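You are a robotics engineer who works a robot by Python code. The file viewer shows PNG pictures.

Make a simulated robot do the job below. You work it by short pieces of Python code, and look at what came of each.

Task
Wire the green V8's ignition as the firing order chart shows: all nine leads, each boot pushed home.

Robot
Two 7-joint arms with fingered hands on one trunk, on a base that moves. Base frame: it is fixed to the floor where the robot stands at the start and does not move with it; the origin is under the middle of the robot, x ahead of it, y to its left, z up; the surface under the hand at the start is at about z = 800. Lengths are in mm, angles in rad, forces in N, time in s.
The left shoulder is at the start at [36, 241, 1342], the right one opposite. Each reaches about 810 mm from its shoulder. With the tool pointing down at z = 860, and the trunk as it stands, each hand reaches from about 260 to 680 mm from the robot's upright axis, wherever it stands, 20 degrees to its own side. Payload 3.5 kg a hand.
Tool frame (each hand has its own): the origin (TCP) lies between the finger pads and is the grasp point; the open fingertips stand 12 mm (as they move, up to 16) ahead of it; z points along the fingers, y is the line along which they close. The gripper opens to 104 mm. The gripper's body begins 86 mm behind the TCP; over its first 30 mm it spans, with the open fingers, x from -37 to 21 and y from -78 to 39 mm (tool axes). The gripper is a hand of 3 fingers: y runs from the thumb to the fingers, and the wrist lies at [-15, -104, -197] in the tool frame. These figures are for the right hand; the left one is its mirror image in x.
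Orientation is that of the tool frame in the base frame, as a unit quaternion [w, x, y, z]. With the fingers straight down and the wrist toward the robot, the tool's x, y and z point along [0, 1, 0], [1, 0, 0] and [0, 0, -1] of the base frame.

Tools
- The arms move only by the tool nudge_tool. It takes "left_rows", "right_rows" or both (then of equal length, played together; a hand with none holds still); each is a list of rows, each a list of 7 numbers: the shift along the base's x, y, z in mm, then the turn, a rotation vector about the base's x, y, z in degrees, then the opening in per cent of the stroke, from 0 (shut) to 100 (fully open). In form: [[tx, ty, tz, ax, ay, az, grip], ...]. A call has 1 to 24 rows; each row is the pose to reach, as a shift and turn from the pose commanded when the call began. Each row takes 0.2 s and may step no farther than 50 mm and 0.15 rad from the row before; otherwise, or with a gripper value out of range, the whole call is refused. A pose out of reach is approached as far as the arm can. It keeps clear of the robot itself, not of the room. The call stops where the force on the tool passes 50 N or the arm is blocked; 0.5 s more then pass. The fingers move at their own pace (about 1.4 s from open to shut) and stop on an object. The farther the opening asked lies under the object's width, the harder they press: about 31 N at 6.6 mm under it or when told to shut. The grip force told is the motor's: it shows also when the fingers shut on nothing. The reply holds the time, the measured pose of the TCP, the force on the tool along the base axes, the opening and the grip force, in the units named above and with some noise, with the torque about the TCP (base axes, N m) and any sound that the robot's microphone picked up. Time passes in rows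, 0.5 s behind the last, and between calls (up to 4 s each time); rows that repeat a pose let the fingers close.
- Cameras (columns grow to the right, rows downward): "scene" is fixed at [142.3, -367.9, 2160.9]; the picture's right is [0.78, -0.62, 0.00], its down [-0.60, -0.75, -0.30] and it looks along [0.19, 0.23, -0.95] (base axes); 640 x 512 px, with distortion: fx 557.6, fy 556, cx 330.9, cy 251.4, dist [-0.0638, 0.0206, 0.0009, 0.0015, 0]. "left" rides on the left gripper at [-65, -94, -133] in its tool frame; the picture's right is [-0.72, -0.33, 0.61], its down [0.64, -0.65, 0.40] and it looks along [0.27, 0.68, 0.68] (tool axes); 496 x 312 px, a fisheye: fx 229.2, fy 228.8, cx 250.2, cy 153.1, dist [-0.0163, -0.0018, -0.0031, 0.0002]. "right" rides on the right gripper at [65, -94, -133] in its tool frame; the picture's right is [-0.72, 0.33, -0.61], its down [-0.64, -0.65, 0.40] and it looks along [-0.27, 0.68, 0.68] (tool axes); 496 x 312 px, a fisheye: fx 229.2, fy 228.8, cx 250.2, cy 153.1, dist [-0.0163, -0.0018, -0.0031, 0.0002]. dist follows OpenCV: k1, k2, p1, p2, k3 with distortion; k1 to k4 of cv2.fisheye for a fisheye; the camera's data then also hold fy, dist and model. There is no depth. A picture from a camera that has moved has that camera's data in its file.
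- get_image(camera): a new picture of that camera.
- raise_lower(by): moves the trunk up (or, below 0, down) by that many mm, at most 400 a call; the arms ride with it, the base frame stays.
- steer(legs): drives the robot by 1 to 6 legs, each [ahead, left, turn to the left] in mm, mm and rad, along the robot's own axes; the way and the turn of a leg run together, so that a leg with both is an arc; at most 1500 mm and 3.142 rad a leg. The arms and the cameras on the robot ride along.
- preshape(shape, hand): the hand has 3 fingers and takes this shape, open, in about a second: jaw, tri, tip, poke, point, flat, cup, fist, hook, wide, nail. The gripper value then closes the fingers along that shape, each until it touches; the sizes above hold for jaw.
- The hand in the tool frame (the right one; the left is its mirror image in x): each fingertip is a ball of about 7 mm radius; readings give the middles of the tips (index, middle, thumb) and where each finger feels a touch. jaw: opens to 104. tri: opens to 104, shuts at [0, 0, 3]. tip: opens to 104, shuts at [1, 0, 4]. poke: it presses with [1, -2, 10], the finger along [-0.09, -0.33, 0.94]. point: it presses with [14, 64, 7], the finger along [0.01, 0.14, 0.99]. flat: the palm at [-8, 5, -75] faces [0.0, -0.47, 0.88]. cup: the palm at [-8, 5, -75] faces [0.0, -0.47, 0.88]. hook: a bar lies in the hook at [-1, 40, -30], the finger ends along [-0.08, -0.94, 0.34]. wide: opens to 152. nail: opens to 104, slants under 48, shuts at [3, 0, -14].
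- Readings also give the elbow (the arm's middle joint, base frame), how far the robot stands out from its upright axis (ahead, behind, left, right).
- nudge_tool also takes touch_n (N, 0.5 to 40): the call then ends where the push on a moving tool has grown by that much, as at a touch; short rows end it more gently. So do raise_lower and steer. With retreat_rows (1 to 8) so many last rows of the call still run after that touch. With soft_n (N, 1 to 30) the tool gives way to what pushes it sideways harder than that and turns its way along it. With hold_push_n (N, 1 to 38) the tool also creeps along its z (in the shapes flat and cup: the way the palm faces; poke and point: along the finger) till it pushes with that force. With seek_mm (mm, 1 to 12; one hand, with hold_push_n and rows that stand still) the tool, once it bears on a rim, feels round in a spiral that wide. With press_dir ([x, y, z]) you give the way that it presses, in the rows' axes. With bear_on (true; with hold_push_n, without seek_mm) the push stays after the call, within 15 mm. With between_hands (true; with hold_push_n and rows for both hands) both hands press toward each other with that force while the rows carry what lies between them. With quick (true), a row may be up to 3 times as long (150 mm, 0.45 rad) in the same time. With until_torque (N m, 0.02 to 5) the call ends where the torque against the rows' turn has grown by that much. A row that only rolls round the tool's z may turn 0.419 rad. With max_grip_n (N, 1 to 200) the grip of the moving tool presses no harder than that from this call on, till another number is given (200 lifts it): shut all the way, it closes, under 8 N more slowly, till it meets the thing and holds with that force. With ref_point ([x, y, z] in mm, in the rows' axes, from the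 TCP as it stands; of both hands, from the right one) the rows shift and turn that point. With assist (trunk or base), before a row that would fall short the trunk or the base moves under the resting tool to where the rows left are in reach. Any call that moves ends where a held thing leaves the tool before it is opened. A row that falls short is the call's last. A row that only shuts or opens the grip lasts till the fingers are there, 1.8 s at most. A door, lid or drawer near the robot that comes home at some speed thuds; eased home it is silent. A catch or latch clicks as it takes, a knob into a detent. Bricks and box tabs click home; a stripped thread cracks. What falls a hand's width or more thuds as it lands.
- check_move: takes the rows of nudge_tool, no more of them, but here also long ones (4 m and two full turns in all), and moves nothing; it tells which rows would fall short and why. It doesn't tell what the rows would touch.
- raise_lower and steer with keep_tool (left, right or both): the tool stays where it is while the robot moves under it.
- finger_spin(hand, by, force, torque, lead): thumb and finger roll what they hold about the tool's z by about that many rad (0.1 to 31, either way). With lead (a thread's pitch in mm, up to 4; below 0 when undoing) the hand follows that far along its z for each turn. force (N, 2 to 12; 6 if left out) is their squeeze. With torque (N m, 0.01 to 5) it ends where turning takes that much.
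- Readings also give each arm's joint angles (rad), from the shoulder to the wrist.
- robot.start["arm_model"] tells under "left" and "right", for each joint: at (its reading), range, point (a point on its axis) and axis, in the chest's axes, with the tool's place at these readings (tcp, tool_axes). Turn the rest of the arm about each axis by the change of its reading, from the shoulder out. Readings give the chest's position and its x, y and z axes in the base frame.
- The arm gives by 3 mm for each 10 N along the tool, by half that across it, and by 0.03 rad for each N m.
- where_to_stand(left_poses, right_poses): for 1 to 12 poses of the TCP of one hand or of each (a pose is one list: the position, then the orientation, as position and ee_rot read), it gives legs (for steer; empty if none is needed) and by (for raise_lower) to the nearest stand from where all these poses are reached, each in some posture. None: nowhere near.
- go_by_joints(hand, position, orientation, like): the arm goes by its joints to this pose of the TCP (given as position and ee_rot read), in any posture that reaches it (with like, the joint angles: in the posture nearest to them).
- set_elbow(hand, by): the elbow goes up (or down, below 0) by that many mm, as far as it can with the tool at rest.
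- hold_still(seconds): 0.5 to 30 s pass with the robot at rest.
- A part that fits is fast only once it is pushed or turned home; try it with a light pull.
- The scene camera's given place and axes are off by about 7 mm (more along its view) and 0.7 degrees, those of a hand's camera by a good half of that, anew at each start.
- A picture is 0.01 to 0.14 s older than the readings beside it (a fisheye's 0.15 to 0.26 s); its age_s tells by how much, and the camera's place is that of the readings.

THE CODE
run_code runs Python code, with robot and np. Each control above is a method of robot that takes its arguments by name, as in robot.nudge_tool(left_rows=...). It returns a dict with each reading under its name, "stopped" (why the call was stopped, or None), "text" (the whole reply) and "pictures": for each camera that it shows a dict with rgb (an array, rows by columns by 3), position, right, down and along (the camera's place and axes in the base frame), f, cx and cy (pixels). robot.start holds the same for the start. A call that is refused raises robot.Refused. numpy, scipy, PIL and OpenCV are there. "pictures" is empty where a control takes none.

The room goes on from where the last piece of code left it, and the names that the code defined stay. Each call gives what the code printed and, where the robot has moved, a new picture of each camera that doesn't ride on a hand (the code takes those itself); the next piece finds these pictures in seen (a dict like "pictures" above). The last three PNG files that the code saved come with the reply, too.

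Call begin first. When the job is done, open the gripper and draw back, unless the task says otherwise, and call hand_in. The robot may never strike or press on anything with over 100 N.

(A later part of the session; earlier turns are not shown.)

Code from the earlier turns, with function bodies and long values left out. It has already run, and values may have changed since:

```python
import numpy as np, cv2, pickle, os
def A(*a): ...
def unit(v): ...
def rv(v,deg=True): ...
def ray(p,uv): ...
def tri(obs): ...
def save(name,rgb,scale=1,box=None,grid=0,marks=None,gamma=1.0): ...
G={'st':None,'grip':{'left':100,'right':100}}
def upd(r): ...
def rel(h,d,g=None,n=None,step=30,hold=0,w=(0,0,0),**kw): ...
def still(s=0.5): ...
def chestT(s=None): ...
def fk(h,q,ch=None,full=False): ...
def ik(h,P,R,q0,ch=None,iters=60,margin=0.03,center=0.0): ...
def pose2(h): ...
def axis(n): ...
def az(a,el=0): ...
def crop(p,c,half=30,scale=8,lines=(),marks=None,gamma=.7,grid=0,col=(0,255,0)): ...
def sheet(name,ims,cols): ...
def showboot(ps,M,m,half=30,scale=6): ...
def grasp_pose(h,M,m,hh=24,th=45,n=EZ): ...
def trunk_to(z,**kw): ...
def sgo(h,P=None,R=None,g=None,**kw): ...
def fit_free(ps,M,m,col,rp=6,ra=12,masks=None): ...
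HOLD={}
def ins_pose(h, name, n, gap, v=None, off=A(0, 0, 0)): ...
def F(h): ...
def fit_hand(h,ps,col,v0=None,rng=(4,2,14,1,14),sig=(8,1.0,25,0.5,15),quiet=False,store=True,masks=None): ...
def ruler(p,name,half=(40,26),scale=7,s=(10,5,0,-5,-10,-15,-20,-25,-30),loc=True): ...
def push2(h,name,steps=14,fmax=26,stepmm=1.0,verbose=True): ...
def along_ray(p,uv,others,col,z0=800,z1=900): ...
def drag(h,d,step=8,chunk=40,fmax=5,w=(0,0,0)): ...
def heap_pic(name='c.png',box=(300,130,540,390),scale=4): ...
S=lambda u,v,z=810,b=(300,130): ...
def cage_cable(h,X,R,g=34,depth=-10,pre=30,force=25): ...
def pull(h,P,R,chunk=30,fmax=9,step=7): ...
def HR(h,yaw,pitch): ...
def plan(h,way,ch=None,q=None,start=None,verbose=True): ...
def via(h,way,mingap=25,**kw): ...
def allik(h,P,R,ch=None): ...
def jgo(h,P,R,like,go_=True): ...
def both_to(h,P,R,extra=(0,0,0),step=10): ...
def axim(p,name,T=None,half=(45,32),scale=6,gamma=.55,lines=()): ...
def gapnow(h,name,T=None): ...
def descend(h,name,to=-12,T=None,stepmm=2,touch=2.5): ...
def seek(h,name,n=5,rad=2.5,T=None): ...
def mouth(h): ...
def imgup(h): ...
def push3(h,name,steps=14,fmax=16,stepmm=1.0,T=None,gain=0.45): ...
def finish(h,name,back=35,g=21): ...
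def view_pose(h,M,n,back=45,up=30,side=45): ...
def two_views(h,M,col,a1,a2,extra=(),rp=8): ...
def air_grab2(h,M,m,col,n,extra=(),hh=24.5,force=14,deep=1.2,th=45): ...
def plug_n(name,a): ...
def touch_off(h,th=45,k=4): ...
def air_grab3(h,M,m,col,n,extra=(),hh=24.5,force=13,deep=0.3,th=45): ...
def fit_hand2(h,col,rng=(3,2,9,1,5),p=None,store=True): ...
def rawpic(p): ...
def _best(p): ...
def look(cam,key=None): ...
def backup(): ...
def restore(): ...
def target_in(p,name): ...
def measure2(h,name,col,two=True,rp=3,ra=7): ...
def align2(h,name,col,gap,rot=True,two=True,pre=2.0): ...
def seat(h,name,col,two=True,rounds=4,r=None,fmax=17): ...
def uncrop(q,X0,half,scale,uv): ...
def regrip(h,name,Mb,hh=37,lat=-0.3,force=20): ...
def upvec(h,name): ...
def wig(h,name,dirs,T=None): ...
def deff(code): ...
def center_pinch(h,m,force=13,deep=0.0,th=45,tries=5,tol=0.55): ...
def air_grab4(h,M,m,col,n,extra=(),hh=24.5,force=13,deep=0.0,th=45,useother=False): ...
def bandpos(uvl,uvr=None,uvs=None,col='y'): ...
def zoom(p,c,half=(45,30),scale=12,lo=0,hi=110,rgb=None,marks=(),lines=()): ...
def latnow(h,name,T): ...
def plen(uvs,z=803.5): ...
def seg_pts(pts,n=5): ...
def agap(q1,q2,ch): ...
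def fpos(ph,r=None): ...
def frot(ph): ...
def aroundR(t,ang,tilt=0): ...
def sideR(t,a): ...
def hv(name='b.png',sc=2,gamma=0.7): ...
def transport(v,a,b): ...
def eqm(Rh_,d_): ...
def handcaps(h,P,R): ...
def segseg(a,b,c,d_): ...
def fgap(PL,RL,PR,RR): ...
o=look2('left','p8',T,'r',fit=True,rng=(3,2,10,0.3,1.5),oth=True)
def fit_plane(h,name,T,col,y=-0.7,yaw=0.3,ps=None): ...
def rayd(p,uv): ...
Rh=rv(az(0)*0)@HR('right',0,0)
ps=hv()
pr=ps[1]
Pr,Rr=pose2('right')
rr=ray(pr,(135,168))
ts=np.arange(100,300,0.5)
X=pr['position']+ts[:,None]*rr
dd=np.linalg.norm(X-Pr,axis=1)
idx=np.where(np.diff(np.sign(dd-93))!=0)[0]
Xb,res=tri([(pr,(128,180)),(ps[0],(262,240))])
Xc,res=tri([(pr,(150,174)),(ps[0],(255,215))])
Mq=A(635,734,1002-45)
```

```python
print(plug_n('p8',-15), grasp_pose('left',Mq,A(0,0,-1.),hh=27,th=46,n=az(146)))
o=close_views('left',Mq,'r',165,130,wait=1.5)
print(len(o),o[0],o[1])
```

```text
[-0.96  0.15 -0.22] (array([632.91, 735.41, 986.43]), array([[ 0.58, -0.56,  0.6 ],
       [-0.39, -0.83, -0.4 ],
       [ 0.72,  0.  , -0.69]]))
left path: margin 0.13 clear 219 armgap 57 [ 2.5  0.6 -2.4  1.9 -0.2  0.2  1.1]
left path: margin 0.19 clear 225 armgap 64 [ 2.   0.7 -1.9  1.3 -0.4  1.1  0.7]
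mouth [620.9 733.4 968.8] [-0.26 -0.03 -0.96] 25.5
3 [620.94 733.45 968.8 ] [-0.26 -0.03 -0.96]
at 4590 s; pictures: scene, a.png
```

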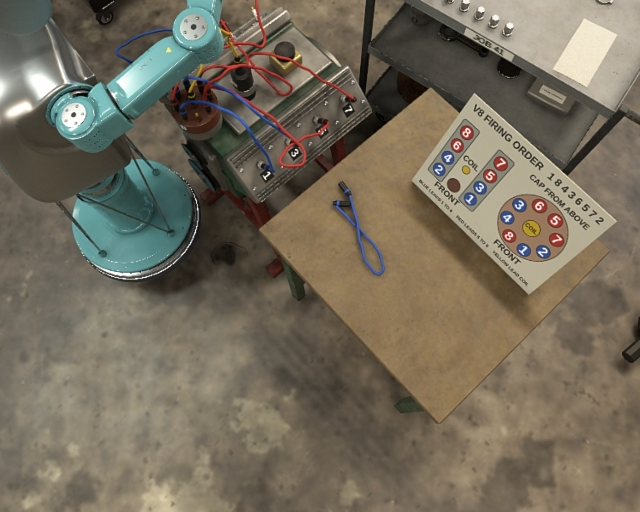

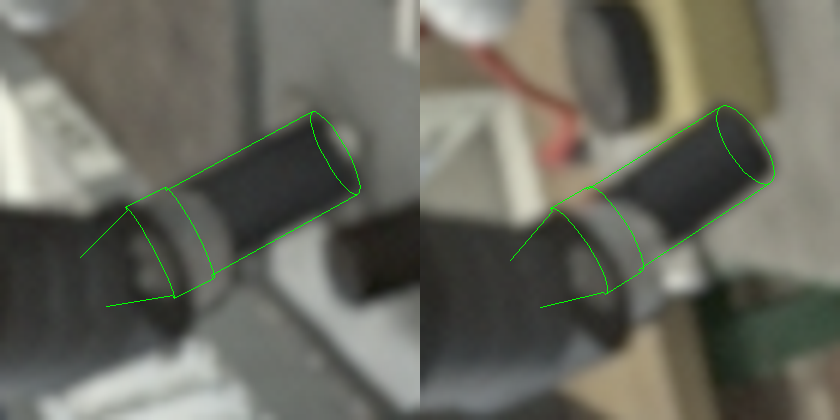

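```python
M,m,pv=o
pr=look('right')
M,m,s=fit_free(list(pv)+[pr],M,m,'r',rp=5,ra=10); print(M,m,s)
sheet('a.png',showboot(list(pv)+[pr],M,m,35,6),3)
print(pose2('right')[0]-(M-m*45),np.linalg.norm(pose2('right')[0]-(M-m*45)))
P,R=grasp_pose('left',M,m,hh=27,th=50,n=az(150)); print(P,R, R.T@unit(pose2('right')[0]-(M-m*45)))
print(ik('left',P,R,G['st']['left_joint angles']))
```

```text
[620.32 733.13 967.88] [-0.33  0.05 -0.94] 30.205216765196187
[ 20.13 -76.83  40.66] 89.22308258300959
[627.92 732.91 996.25] [[ 0.77 -0.5   0.4 ]
 [-0.37 -0.86 -0.35]
 [ 0.52  0.13 -0.85]] [0.73 0.69 0.01]
(array([ 2.16,  0.44, -2.27,  1.2 , -0.03,  0.94,  0.95]), np.float64(0.250780445299477), np.float64(0.00030843329615751674))
at 4590 s; pictures: a.png
```

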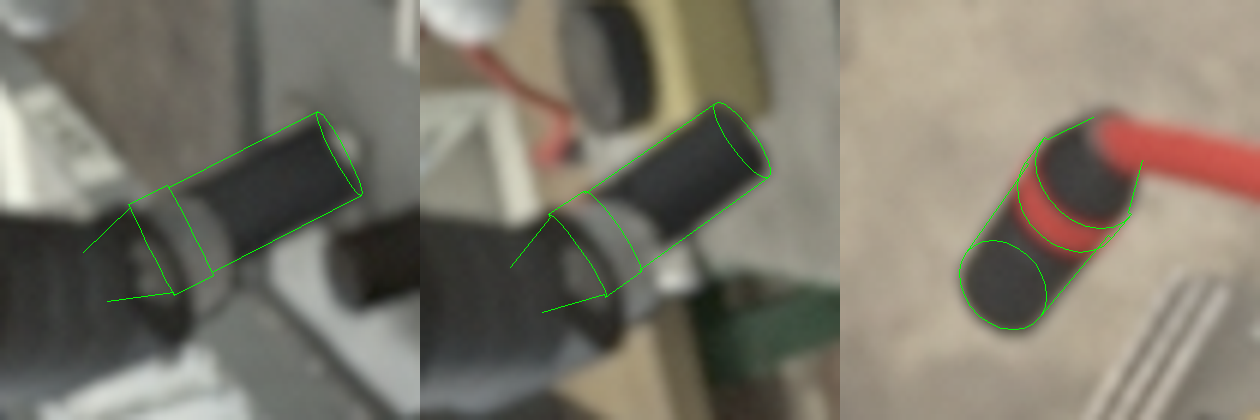

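```python
o=air_grab4('left',M,m,'r',az(150),extra=list(pv)+[pr],hh=27,force=11,th=50,top=0)
print(HOLD['left'],G['st']['left_fingertips'],G['st']['left_touch'],G['st']['left_grip_width'],F('left'),F('right'))
```

```text
left path: margin 0.53 clear 229 armgap 51 [ 2.1  0.6 -2.   1.4 -0.4  0.9  1.2]
boot [620.3 732.8 967.6] (173.5, -69.3) score 28.6 in tool [27.2 -1.5 50.7 -0.2  1.2]
4 left w 10.4 gf 3.9 tips [[-1.1, 9.8, 3.8], [8.4, -4.0, -53.0], [-0.2, -16.5, 3.5]] touch [[-1.4, 5.4, 3.0], None, [-1.7, -11.7, 2.0]]
  touch offset 1.50
4 left w 9.2 gf 4.1 tips [[-0.6, 12.5, 4.9], [8.7, -4.1, -52.5], [-0.2, -16.0, 3.2]] touch [[-1.0, 7.8, 5.3], None, [0.1, -9.8, 3.2]]
  touch offset 0.02
8 left w 9.9 gf 7.9 tips [[-0.2, 11.1, 5.2], [9.3, -2.1, -58.0], [-0.1, -15.0, 2.9]] touch [[-1.3, 6.6, 4.4], None, [-0.5, -9.0, 1.9]]
11 left w 8.0 gf 11.1 tips [[-0.2, 11.1, 5.2], [9.1, -2.6, -57.7], [0.2, -14.3, 3.0]] touch [[-1.0, 6.8, 5.0], None, [-1.0, -9.0, 3.0]]
  full: offset 0.56 gf 10.4
left hold [28.5 -0.7 52.4 -1.1  0.3] gf 10.4
[28.49 -0.73 52.39 -1.14  0.34] [[-0.2, 11.1, 5.2], [9.1, -2.6, -57.7], [0.2, -14.3, 3.0]] [[-0.4, 6.8, 4.1], None, [-1.0, -9.0, 2.7]] 8.4 [-0.36  0.03  0.11] [-0.61 -0.2  -0.49]
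at 4608 s; pictures: scene, a.png
```

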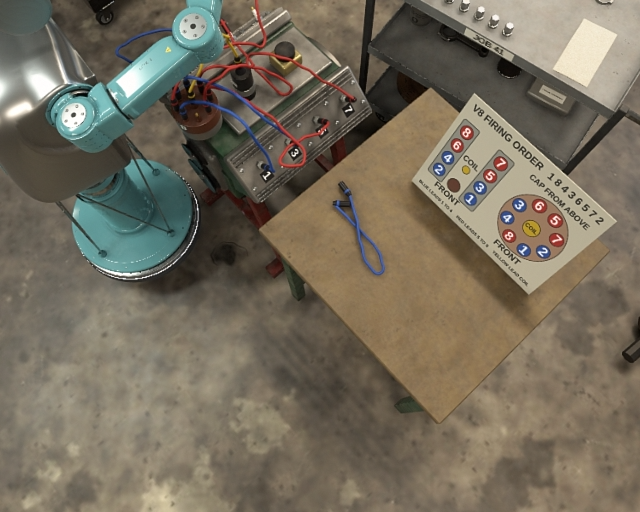

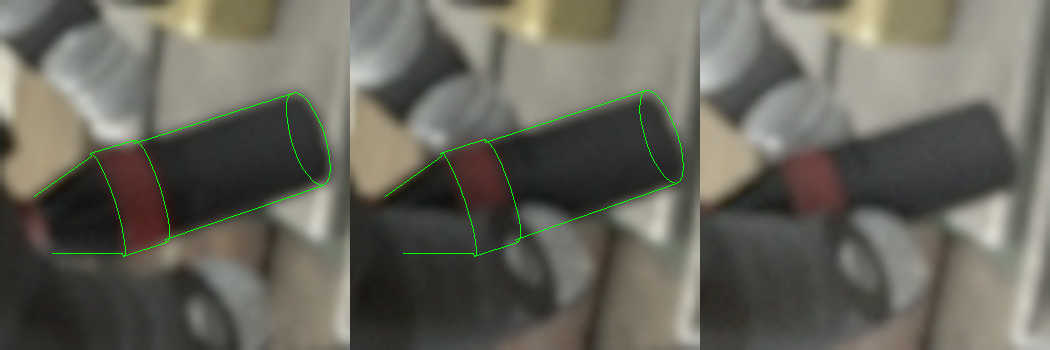

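```python
rel('left',(0,0,0),g=0,hold=1,max_grip_n=9.5)
n=plug_n('p8',-15)
Pi,Ri=ins_pose('left','p8',n,24)
d=unit(A(.29,-.78,.55)); Rh=rv(az(10)*-4)@HR('right',10,10)
print(Pi,Ri,Ri.T@d,np.linalg.norm(tailpos('left')-pose2('right')[0]))
H0=HOLD['left'].copy()
ok=carry2('left',A(645,730,950),Ri,d,Rh,L=88.5,chunk=20,ach=8)
still(0.5)
o=fit_hand('left',[look('left')],'r',store=False)
ps=hv()
print(G['st']['left_fingertips'],G['st']['left_touch'])
```

```text
[659.37 706.05 884.93] [[ 0.55 -0.26  0.79]
 [ 0.46 -0.7  -0.55]
 [ 0.7   0.67 -0.26]] [0.18 0.84 0.52] 90.21343066126758
[629. 734. 989.] [-1.  -0.4 -0.3] [ 657.  657. 1046.] [ 0.2 -0.3  0.1] w 9.8 d 91
[632. 730. 984.] [0.6 0.5 0.6] [ 661.  661. 1039.] [-0.1 -0.7  0.8] w 9.7 d 86
[635. 732. 976.] [-0.5 -0.3  0. ] [ 664.  662. 1032.] [ 0.  -0.4 -1. ] w 9.7 d 89
[636. 730. 970.] [-0.2  0.4 -0.3] [ 665.  665. 1029.] [-0.7  0.4 -1.2] w 9.7 d 88
[642. 731. 964.] [0.8 0.3 0.4] [ 669.  667. 1021.] [-0.5 -0.3  0. ] w 9.7 d 88
[642. 731. 956.] [ 0.2  0.6 -0.1] [ 673.  670. 1015.] [ 0.1 -0.3  0. ] w 9.7 d 89
[644. 730. 951.] [ 0.1  0.4 -0.8] [ 673.  671. 1008.] [-0.2  0.   0.1] w 9.7 d 89
left in hand: hh,off,theta,y,yaw [28.98 -2.23 52.98 -0.35 -1.57] score 23.2 touch [[-0.8, 7.1, 5.3], None, [-0.3, -8.5, 3.3]] 
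[[-1.2, 11.2, 4.1], [9.1, -2.6, -57.7], [-0.3, -14.6, 3.1]] [[-0.8, 7.1, 5.3], None, [-0.3, -8.5, 3.3]]
at 4616 s; pictures: scene, b.png
```

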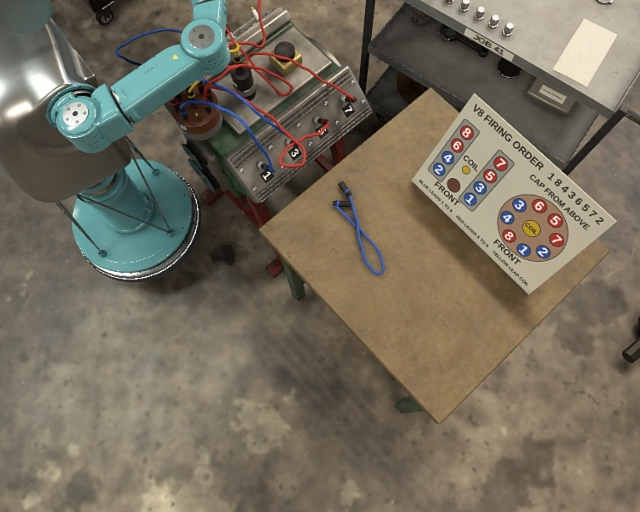

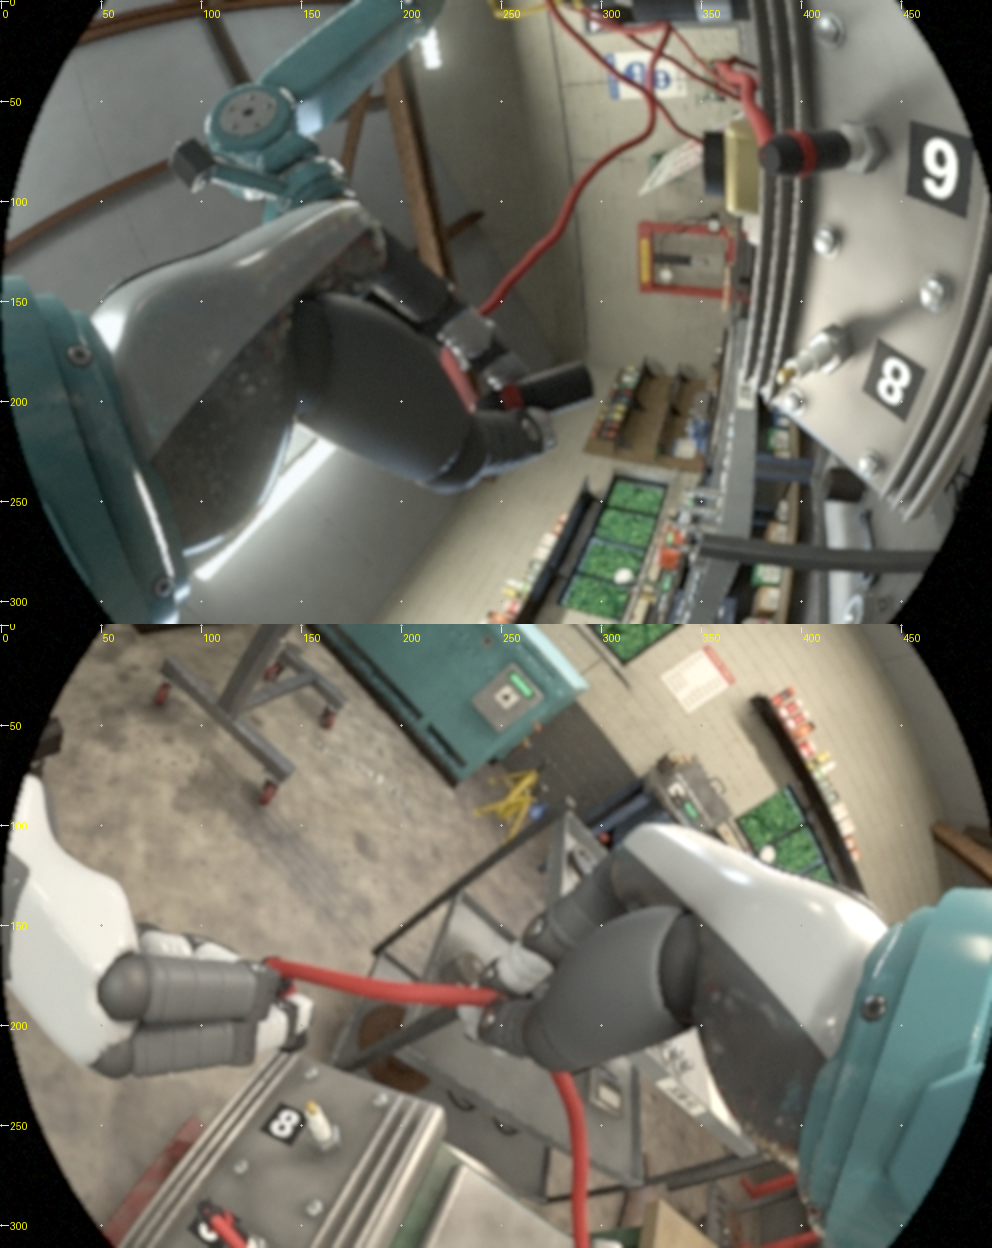

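```python
Pi,Ri=ins_pose('left','p8',n,22)
d=unit(A(.29,-.81,.51)); Rh=rv(az(12)*3)@HR('right',12,11)
ok=carry2('left',Pi,Ri,d,Rh,L=88.5,chunk=20,ach=8)
r=measure2('left','p8','r',two=True); T=r['T']
print(F('left'),F('right'),r['m'],G['st']['left_fingertips'],G['st']['left_touch'],G['st']['left_joint angles'])
ps=r['ps']
sheet('a.png',r['ims'],2)
sheet('b.png',[crop(ps[0],(275,190),60,6),crop(ps[1],(190,205),80,4.5)],2)
```

```text
[647. 725. 932.] [-0.2  0.3  0.9] [677. 663. 989.] [-0.7 -0.4  0.3] w 7.9 d 90
  off right 4.3 mm 0.2 deg
[650. 719. 917.] [1.  0.1 0. ] [679. 659. 976.] [-1.5 -0.3 -0.5] w 8.0 d 89
[655. 710. 903.] [ 0.   1.  -0.5] [684. 648. 953.] [ 0.8 -1.   1.7] w 9.7 d 87
[660. 705. 882.] [-0.6 -0.5  0.3] [688. 643. 938.] [-0.7 -0.5 -0.5] w 7.1 d 88
hold [28.6 -0.8 53.3 -1.3 -2.7] score 18 | lat [-2.7  2.3 -2.5] gap 23.3 tilt 3.0 [(1, True), (1, True)] sin 0.98 [-1.2 -0.4 -1. ]
[-0.05  0.15  0.11] [-0.24 -0.13 -0.25] [ 0.05 -0.67 -0.74] [[-2.1, 11.2, 4.6], [9.1, -2.6, -57.7], [-1.4, -14.0, 3.7]] [[-2.1, 6.7, 4.7], None, [-1.3, -8.2, 2.8]] [1.044, 0.543, -1.239, 1.206, 0.267, 0.634, -0.047]
at 4621 s; pictures: scene, a.png, b.png
```

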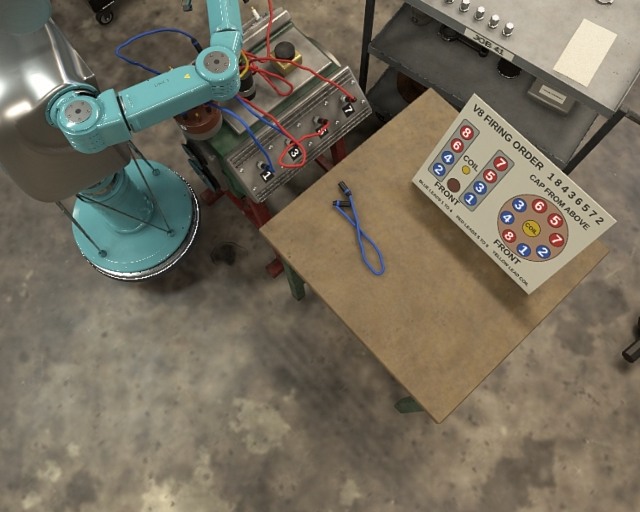

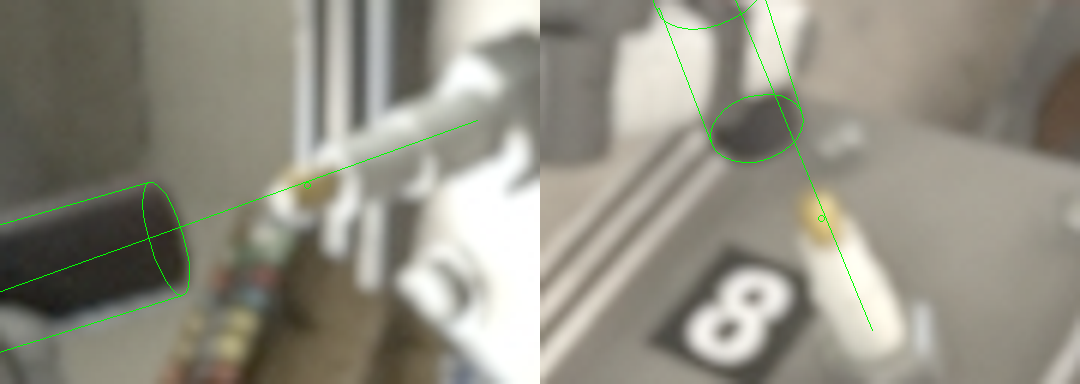

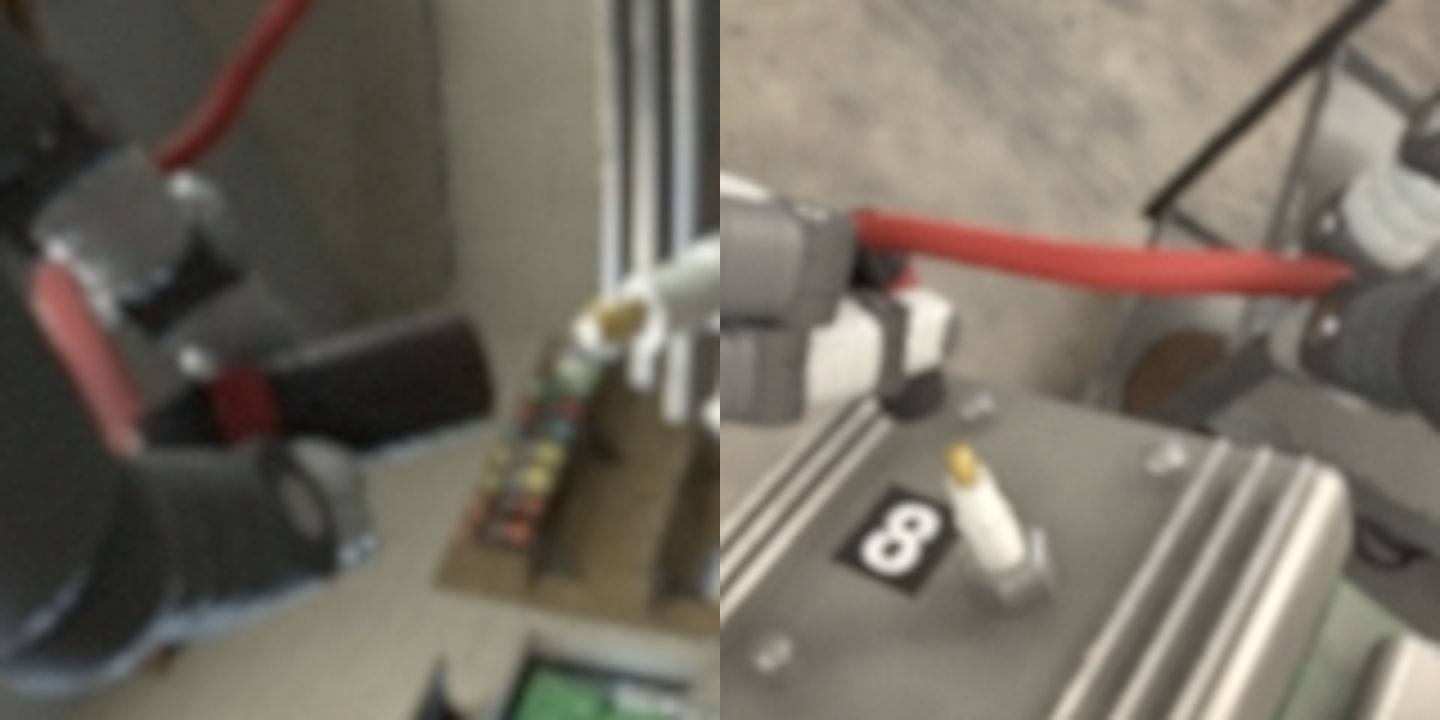

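```python
print(G['st']['right_elbow'] if 'right_elbow' in G['st'] else [k for k in G['st']],G['st']['right_joint angles'])
relboth('left',-r['lat']-axis('p8')*7); relboth('left',-axis('p8')*7)
r=measure2('left','p8','r',two=True); T=r['T']
print(F('left'),F('right'),r['m'],G['st']['left_touch'])
sheet('a.png',r['ims'],2)
print(fk('right',A(G['st']['right_joint angles']),chestT(),True)[2].round())
```

```text
[398.4, 359.3, 1109.7] [1.67, 0.283, -1.515, 1.353, 0.81, -1.04, 1.059]
hold [28.3 -0.7 51.9 -1.5  1.8] score 19 | lat [-0.1 -1.7  1.7] gap 10.4 tilt 1.6 [(1, True), (1, True)] sin 0.98 [-0.5  0.5 -0.3]
[ 0.11  0.18 -0.18] [-0.22  0.13 -0.4 ] [ 0.05 -0.72 -0.69] [[-1.2, 7.2, 3.2], None, [-1.1, -9.0, 3.0]]
[[ 100.  485. 1136.]
 [ 100.  418. 1136.]
 [ 186.  390. 1127.]
 [ 395.  353. 1106.]
 [ 464.  415. 1104.]
 [ 560.  579. 1104.]
 [ 599.  589. 1067.]]
at 4623 s; pictures: scene, a.png
```

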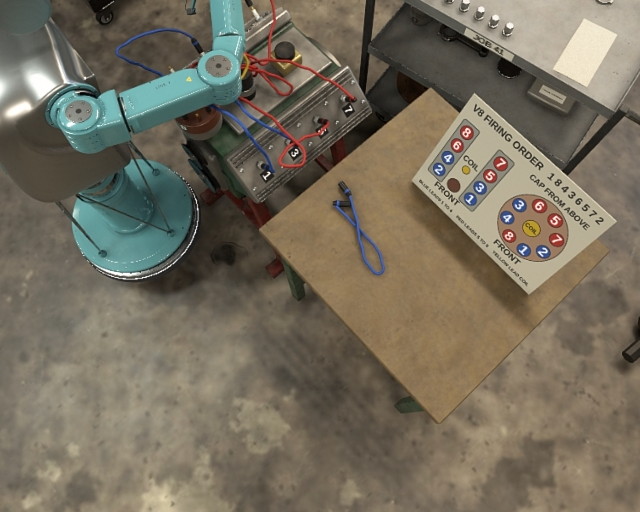

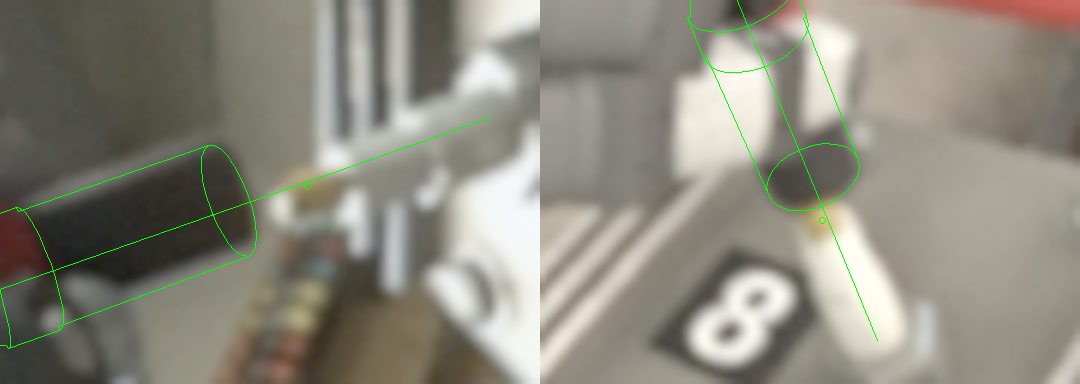

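```python
Pr,Rr=pose2('right')
o=upd(robot.set_elbow(hand='right',by=110)); print(o['stopped'])
still(0.5)
print(fk('right',A(G['st']['right_joint angles']),chestT(),True)[2].round(),G['st']['right_joint angles'],pose2('right')[0]-Pr,F('left'),F('right'))
r=measure2('left','p8','r',two=True); T=r['T']
sheet('a.png',r['ims'],2)
p=look('scene'); save('b.png',p['rgb'],4,box=(100,0,340,200),gamma=.8)
```

```text
None
[[ 100.  484. 1135.]
 [ 100.  417. 1135.]
 [ 184.  402. 1165.]
 [ 390.  389. 1218.]
 [ 461.  443. 1190.]
 [ 560.  579. 1103.]
 [ 600.  589. 1066.]] [2.098, 0.168, -2.243, 1.354, 1.127, -0.609, 1.426] [ 0.59 -0.49 -1.51] [-0.14  0.33 -0.09] [-0.07 -0.15 -0.47]
hold [27.9 -0.4 51.1 -1.7  1.6] score 19 | lat [-0.2 -1.3  1.3] gap 9.1 tilt 1.8 [(1, True), (1, True)] sin 0.98 [-0.7  1.3 -0.5]
at 4625 s; pictures: scene, a.png, b.png
```

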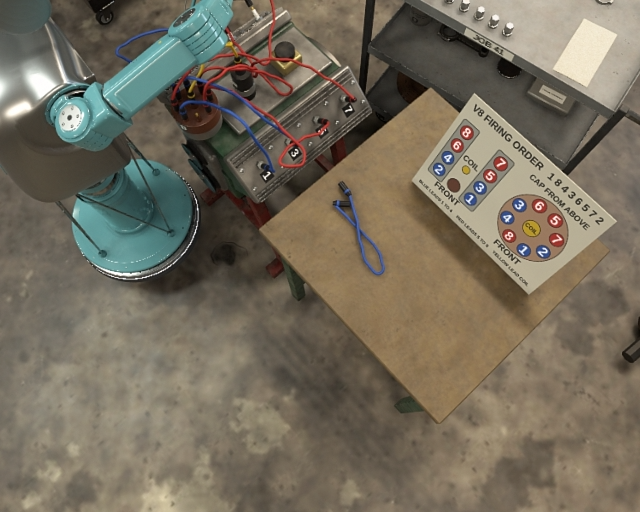

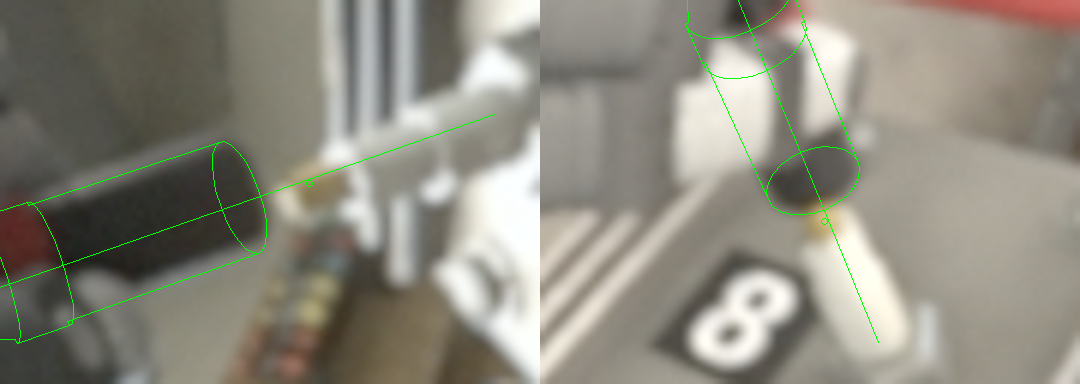

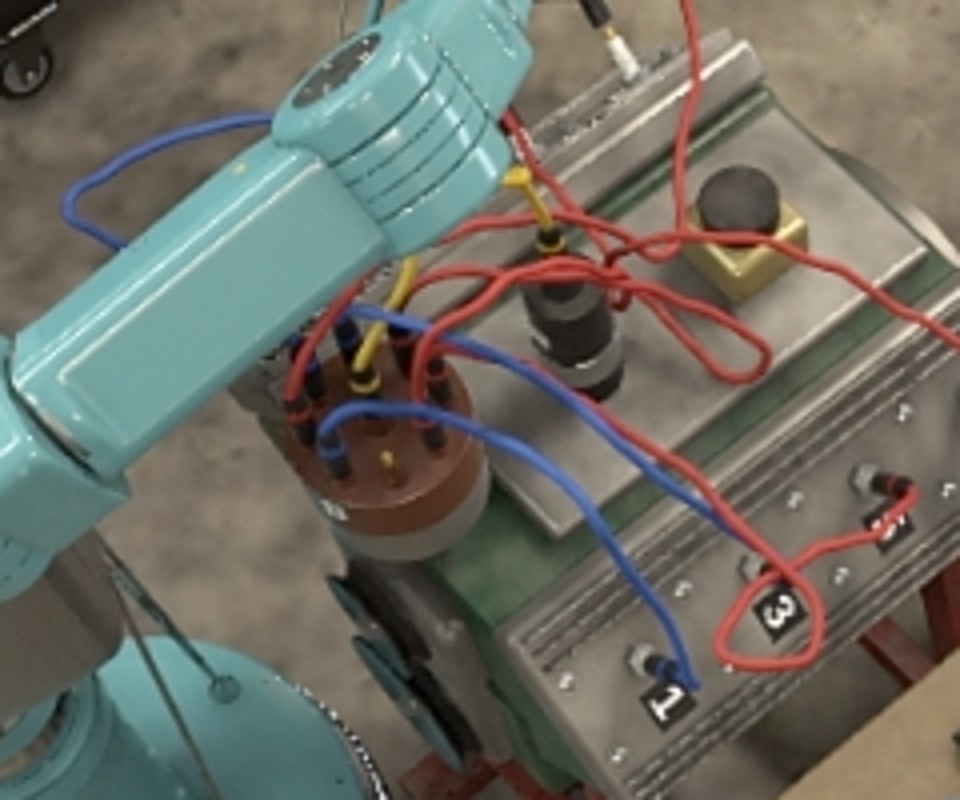

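```python
relboth('left',-r['lat']*0.6-axis('p8')*3)
descend2('left','p8',T,to=-4)
look2('left','p8',T,'r',fit=False,oth=True,lo=10,hi=200)
print(G['st']['left_fingertips'],G['st']['left_touch'],F('left'),F('right'))
```

```text
gap 4.3 F 0.4 [ 0.1  0.1 -0.1]
  gap 2.1 F 0.3 [-0.4  0.2 -0.2]
  gap 0.3 F 0.2 [ 0.1  0.1 -0.1]
  gap -1.5 F 0.2 [-0.3 -0.1  0. ]
  gap -2.7 F 0.0 [ 0.   0.2 -0.2]
  gap -4.1 F -0.2 [-0.3  0.2 -0.2]
lat [ 1.6 -1.2  1.3] gap -4.1 tilt 1.8 [ 0.01 -0.02  0.02]
[[-1.4, 11.0, 4.2], [9.1, -2.6, -57.7], [-0.7, -13.8, 3.6]] [[0.1, 6.5, 4.8], None, [-0.4, -8.9, 3.0]] [-0.01 -0.14  0.02] [ 0.04  0.55 -0.18]
at 4632 s; pictures: scene, a.png
```

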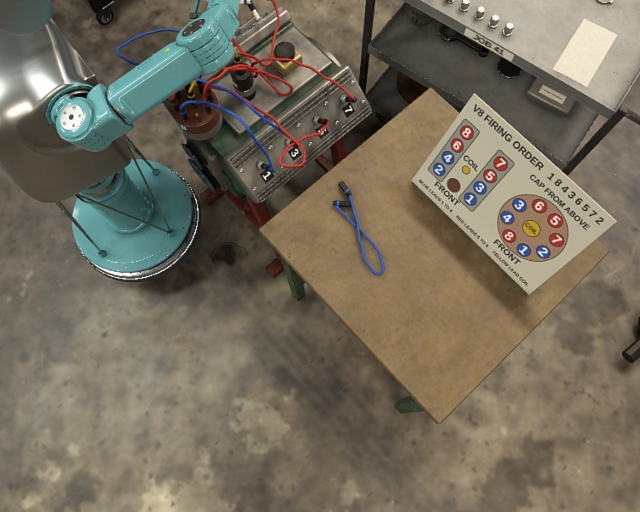

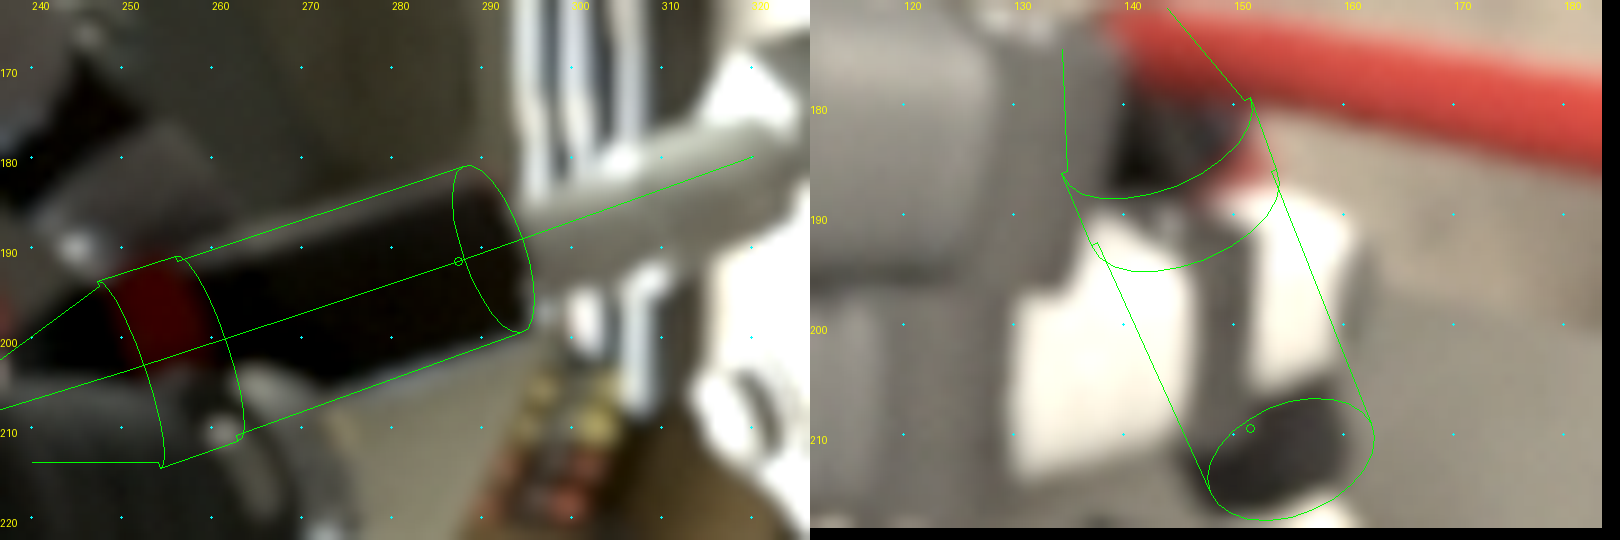

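```python
descend2('left','p8',T,to=-11)
push3('left','p8',steps=5,fmax=7,T=T)
look2('left','p8',T,'r',fit=False,oth=True,lo=10,hi=200)
print(G['st']['left_fingertips'],G['st']['left_touch'],F('left'),F('right'))
```

```text
gap -5.6 F 0.1 [-0.1  0.5 -0.5]
  gap -8.4 F 2.3 [ 0.   0.2 -0.2]
  gap -8.8 F 3.8 [-0.2  0.9 -0.9]
 1 gap -8.9 [ 0.2  0.  -0. ] F 6.0 [ 0.1  0.5 -0.5]  8.7 [0.9, -14.0, 3.4]
 2 gap -11.5 [-0.7  0.8 -0.8] F 5.2 [ 0.2  0.2 -0.1]  8.7 [0.9, -14.0, 3.4]
 3 gap -12.2 [-0.4  0.  -0. ] F 5.8 [-0.3  1.  -1. ]  8.8 [0.9, -14.0, 3.4]
 4 gap -12.0 [-0.   0.4 -0.4] F 7.4 [-0.3 -0.  -0. ]  8.8 [0.9, -14.0, 3.4]
lat [ 1.8 -0.5  0.6] gap -12.0 tilt 2.0 [ 0.02 -0.02  0.02]
[[-1.4, 11.0, 4.2], [9.1, -2.6, -57.7], [-0.4, -13.5, 3.3]] [[0.3, 6.8, 4.3], None, [-0.5, -8.9, 3.2]] [-0.49  5.41  5.07] [ 0.23 -0.26  0.04]
at 4637 s; pictures: scene, a.png
```

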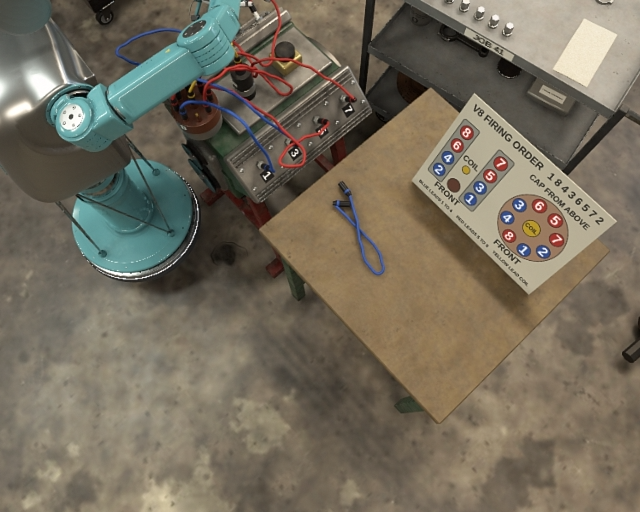

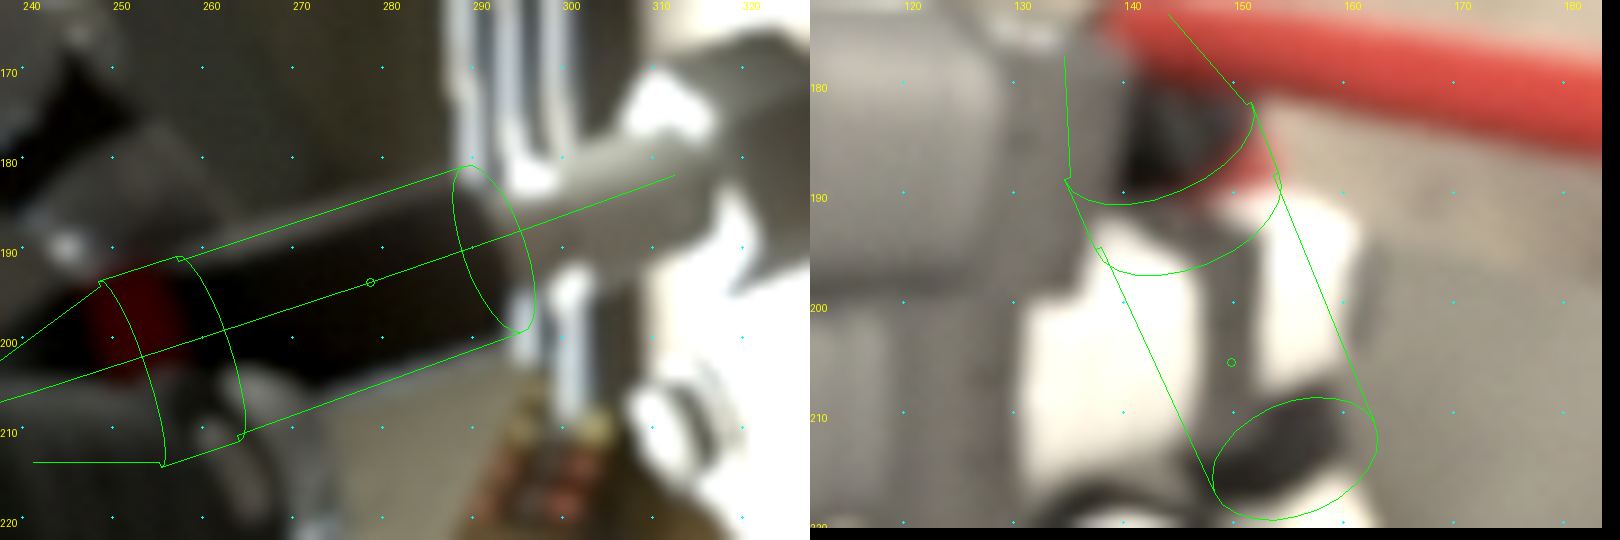

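```python
regrip2('left','p8','r',T,n,th=50,g=19)
print(F('left'),F('right'))
```

```text
free boot: gap -10.2 lat [ 4.2 -1.1  1.3] tilt 1.6 [-0.08  0.19  0.3 ]
open [-0.5 -0.1 -0.1]
6 left w 11.1 gf 6.4 tips [[-1.1, 13.2, 4.0], [7.6, -3.9, -54.0], [0.4, -12.7, 2.6]] touch [[-0.5, 8.9, 4.1], None, [-0.4, -7.6, 3.6]]
20 left w 9.8 gf 19.7 tips [[0.1, 12.2, 3.8], [8.2, -2.7, -58.3], [0.4, -12.7, 2.6]] touch [[-0.6, 7.7, 4.1], None, [-0.2, -7.7, 3.4]]
(0.32207682466075355, array([ 0.65,  0.24, -0.2 ]))
[0.63 0.47 0.03] [-0.24  0.31 -0.34]
at 4646 s; pictures: scene
```

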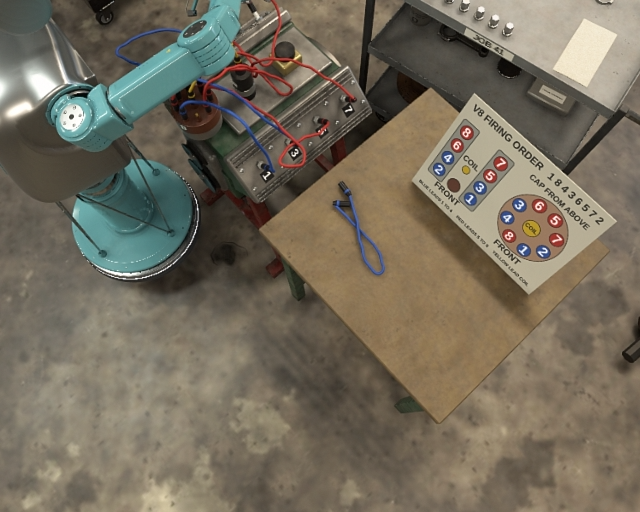

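```python
o=push2('left','p8',steps=18,fmax=19.5); print(o)
print(F('right'))
sheet('a.png',[ruler(look('left'),'p8',loc=False)],1)
```

```text
1 went 0.6 [-0.2  0.4 -0.4] F 2.0 [ 0.6 -0.1  0.1]  9.8 20.2 [1.0, -11.5, 3.4]
 2 went 0.7 [-0.1  0.5 -0.5] F 4.4 [-0.8 -0.9  0.8]  9.8 19.5 [1.0, -11.5, 3.4]
 3 went 1.1 [-0.4  0.7 -0.8] F 5.0 [-0.2 -0.8  0.8]  9.8 20.0 [1.0, -11.5, 3.4]
 4 went 1.0 [-0.9  0.6 -0.7] F 6.1 [-0.1 -0.1  0.1]  9.8 20.0 [1.0, -11.5, 3.4]
 5 went 0.8 [-0.6  0.1 -0.1] F 7.4 [-0.2 -0.4  0.4]  9.8 19.7 [1.0, -11.5, 3.4]
 6 went 1.6 [-1.5  0.1 -0.2] F 8.9 [-0.8 -0.3  0.3]  9.8 19.5 [1.1, -11.5, 3.3]
 7 went 1.3 [-0.6 -0.1  0.1] F 10.1 [-0.9 -0.3  0.2]  9.8 20.1 [1.1, -11.5, 3.3]
 8 went 2.0 [-0.4 -0.2  0.2] F 10.9 [-1.  -0.3  0.2]  9.8 20.1 [1.1, -11.5, 3.3]
 9 went 2.2 [-1.   0.1 -0.2] F 11.2 [-0.7 -0.6  0.5]  9.8 19.9 [1.1, -11.5, 3.3]
10 went 2.4 [-0.2  1.  -1. ] F 13.7 [-0.9 -0.6  0.6]  9.7 20.0 [1.1, -11.5, 3.3]
11 went 3.0 [-0.1  0.6 -0.6] F 15.0 [-0.9 -0.1  0.1]  8.7 19.9 [1.1, -11.5, 3.3]
12 went 3.2 [-1.   0.9 -1. ] F 15.6 [-0.7 -1.   1. ]  8.8 19.7 [1.1, -11.5, 3.3]
13 went 7.0 [-0.5  0.7 -0.7] F 13.3 [-0.2 -0.7  0.7] snap 8.8 20.1 [1.2, -11.9, 2.7]
snap
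[ 0.11  0.56 -0.14]
at 4656 s; pictures: scene, a.png
```

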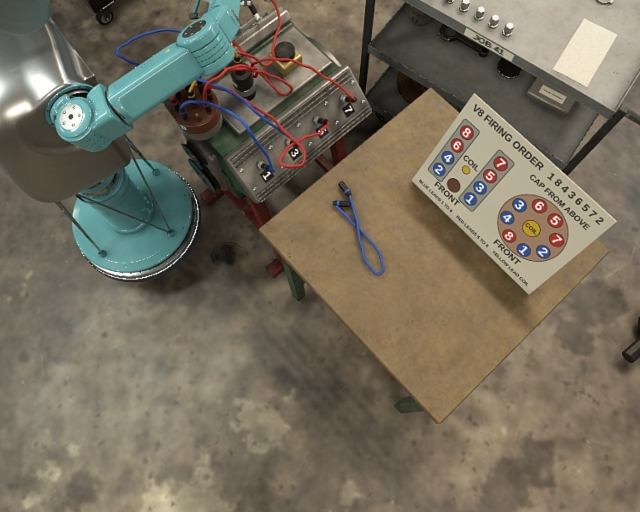

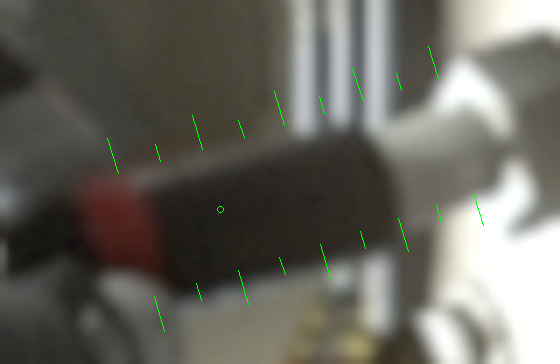

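```python
rel('right',-axis('p8')*7,hold=1)
o=push2('left','p8',steps=6,fmax=19.5); print(o)
finish2('left','p8',back=45,g=24)
still(0.5)
ps=hv()
sheet('a.png',[ruler(ps[0],'p8',loc=False),ruler(ps[0],'p6',loc=False),ruler(ps[1],'p8',loc=False),ruler(ps[1],'p6',loc=False)],2)
```

```text
1 went -0.0 [-0.  0. -0.] F 11.9 [-0.1 -0.5  0.5]  8.8 19.9 [1.2, -11.9, 2.7]
 2 went 0.4 [ 0.2  0.3 -0.3] F 12.8 [-0.6 -0.5  0.5]  8.9 19.8 [1.2, -11.9, 2.7]
 3 went 0.5 [ 0.1 -0.2  0.2] F 13.3 [-0.3  0.4 -0.4]  8.9 19.6 [1.2, -11.9, 2.7]
 4 went 0.5 [0.6 0.  0. ] F 16.0 [-1.3  0.8 -0.8]  8.9 20.6 [1.2, -11.9, 2.7]
 5 went 0.6 [ 0.6 -0.   0. ] F 16.3 [-1.   0.6 -0.6]  8.9 19.3 [1.2, -11.9, 2.7]
 6 went 1.4 [ 0.8  0.2 -0.2] F 18.8 [-1.6  0.7 -0.8]  8.8 20.2 [1.9, -12.2, 3.2]
None
home push 20.9
pull -1.2 
pull -3.2 
released None [-0.4  0.4 -0.1]
at 4674 s; pictures: scene, b.png, a.png
```

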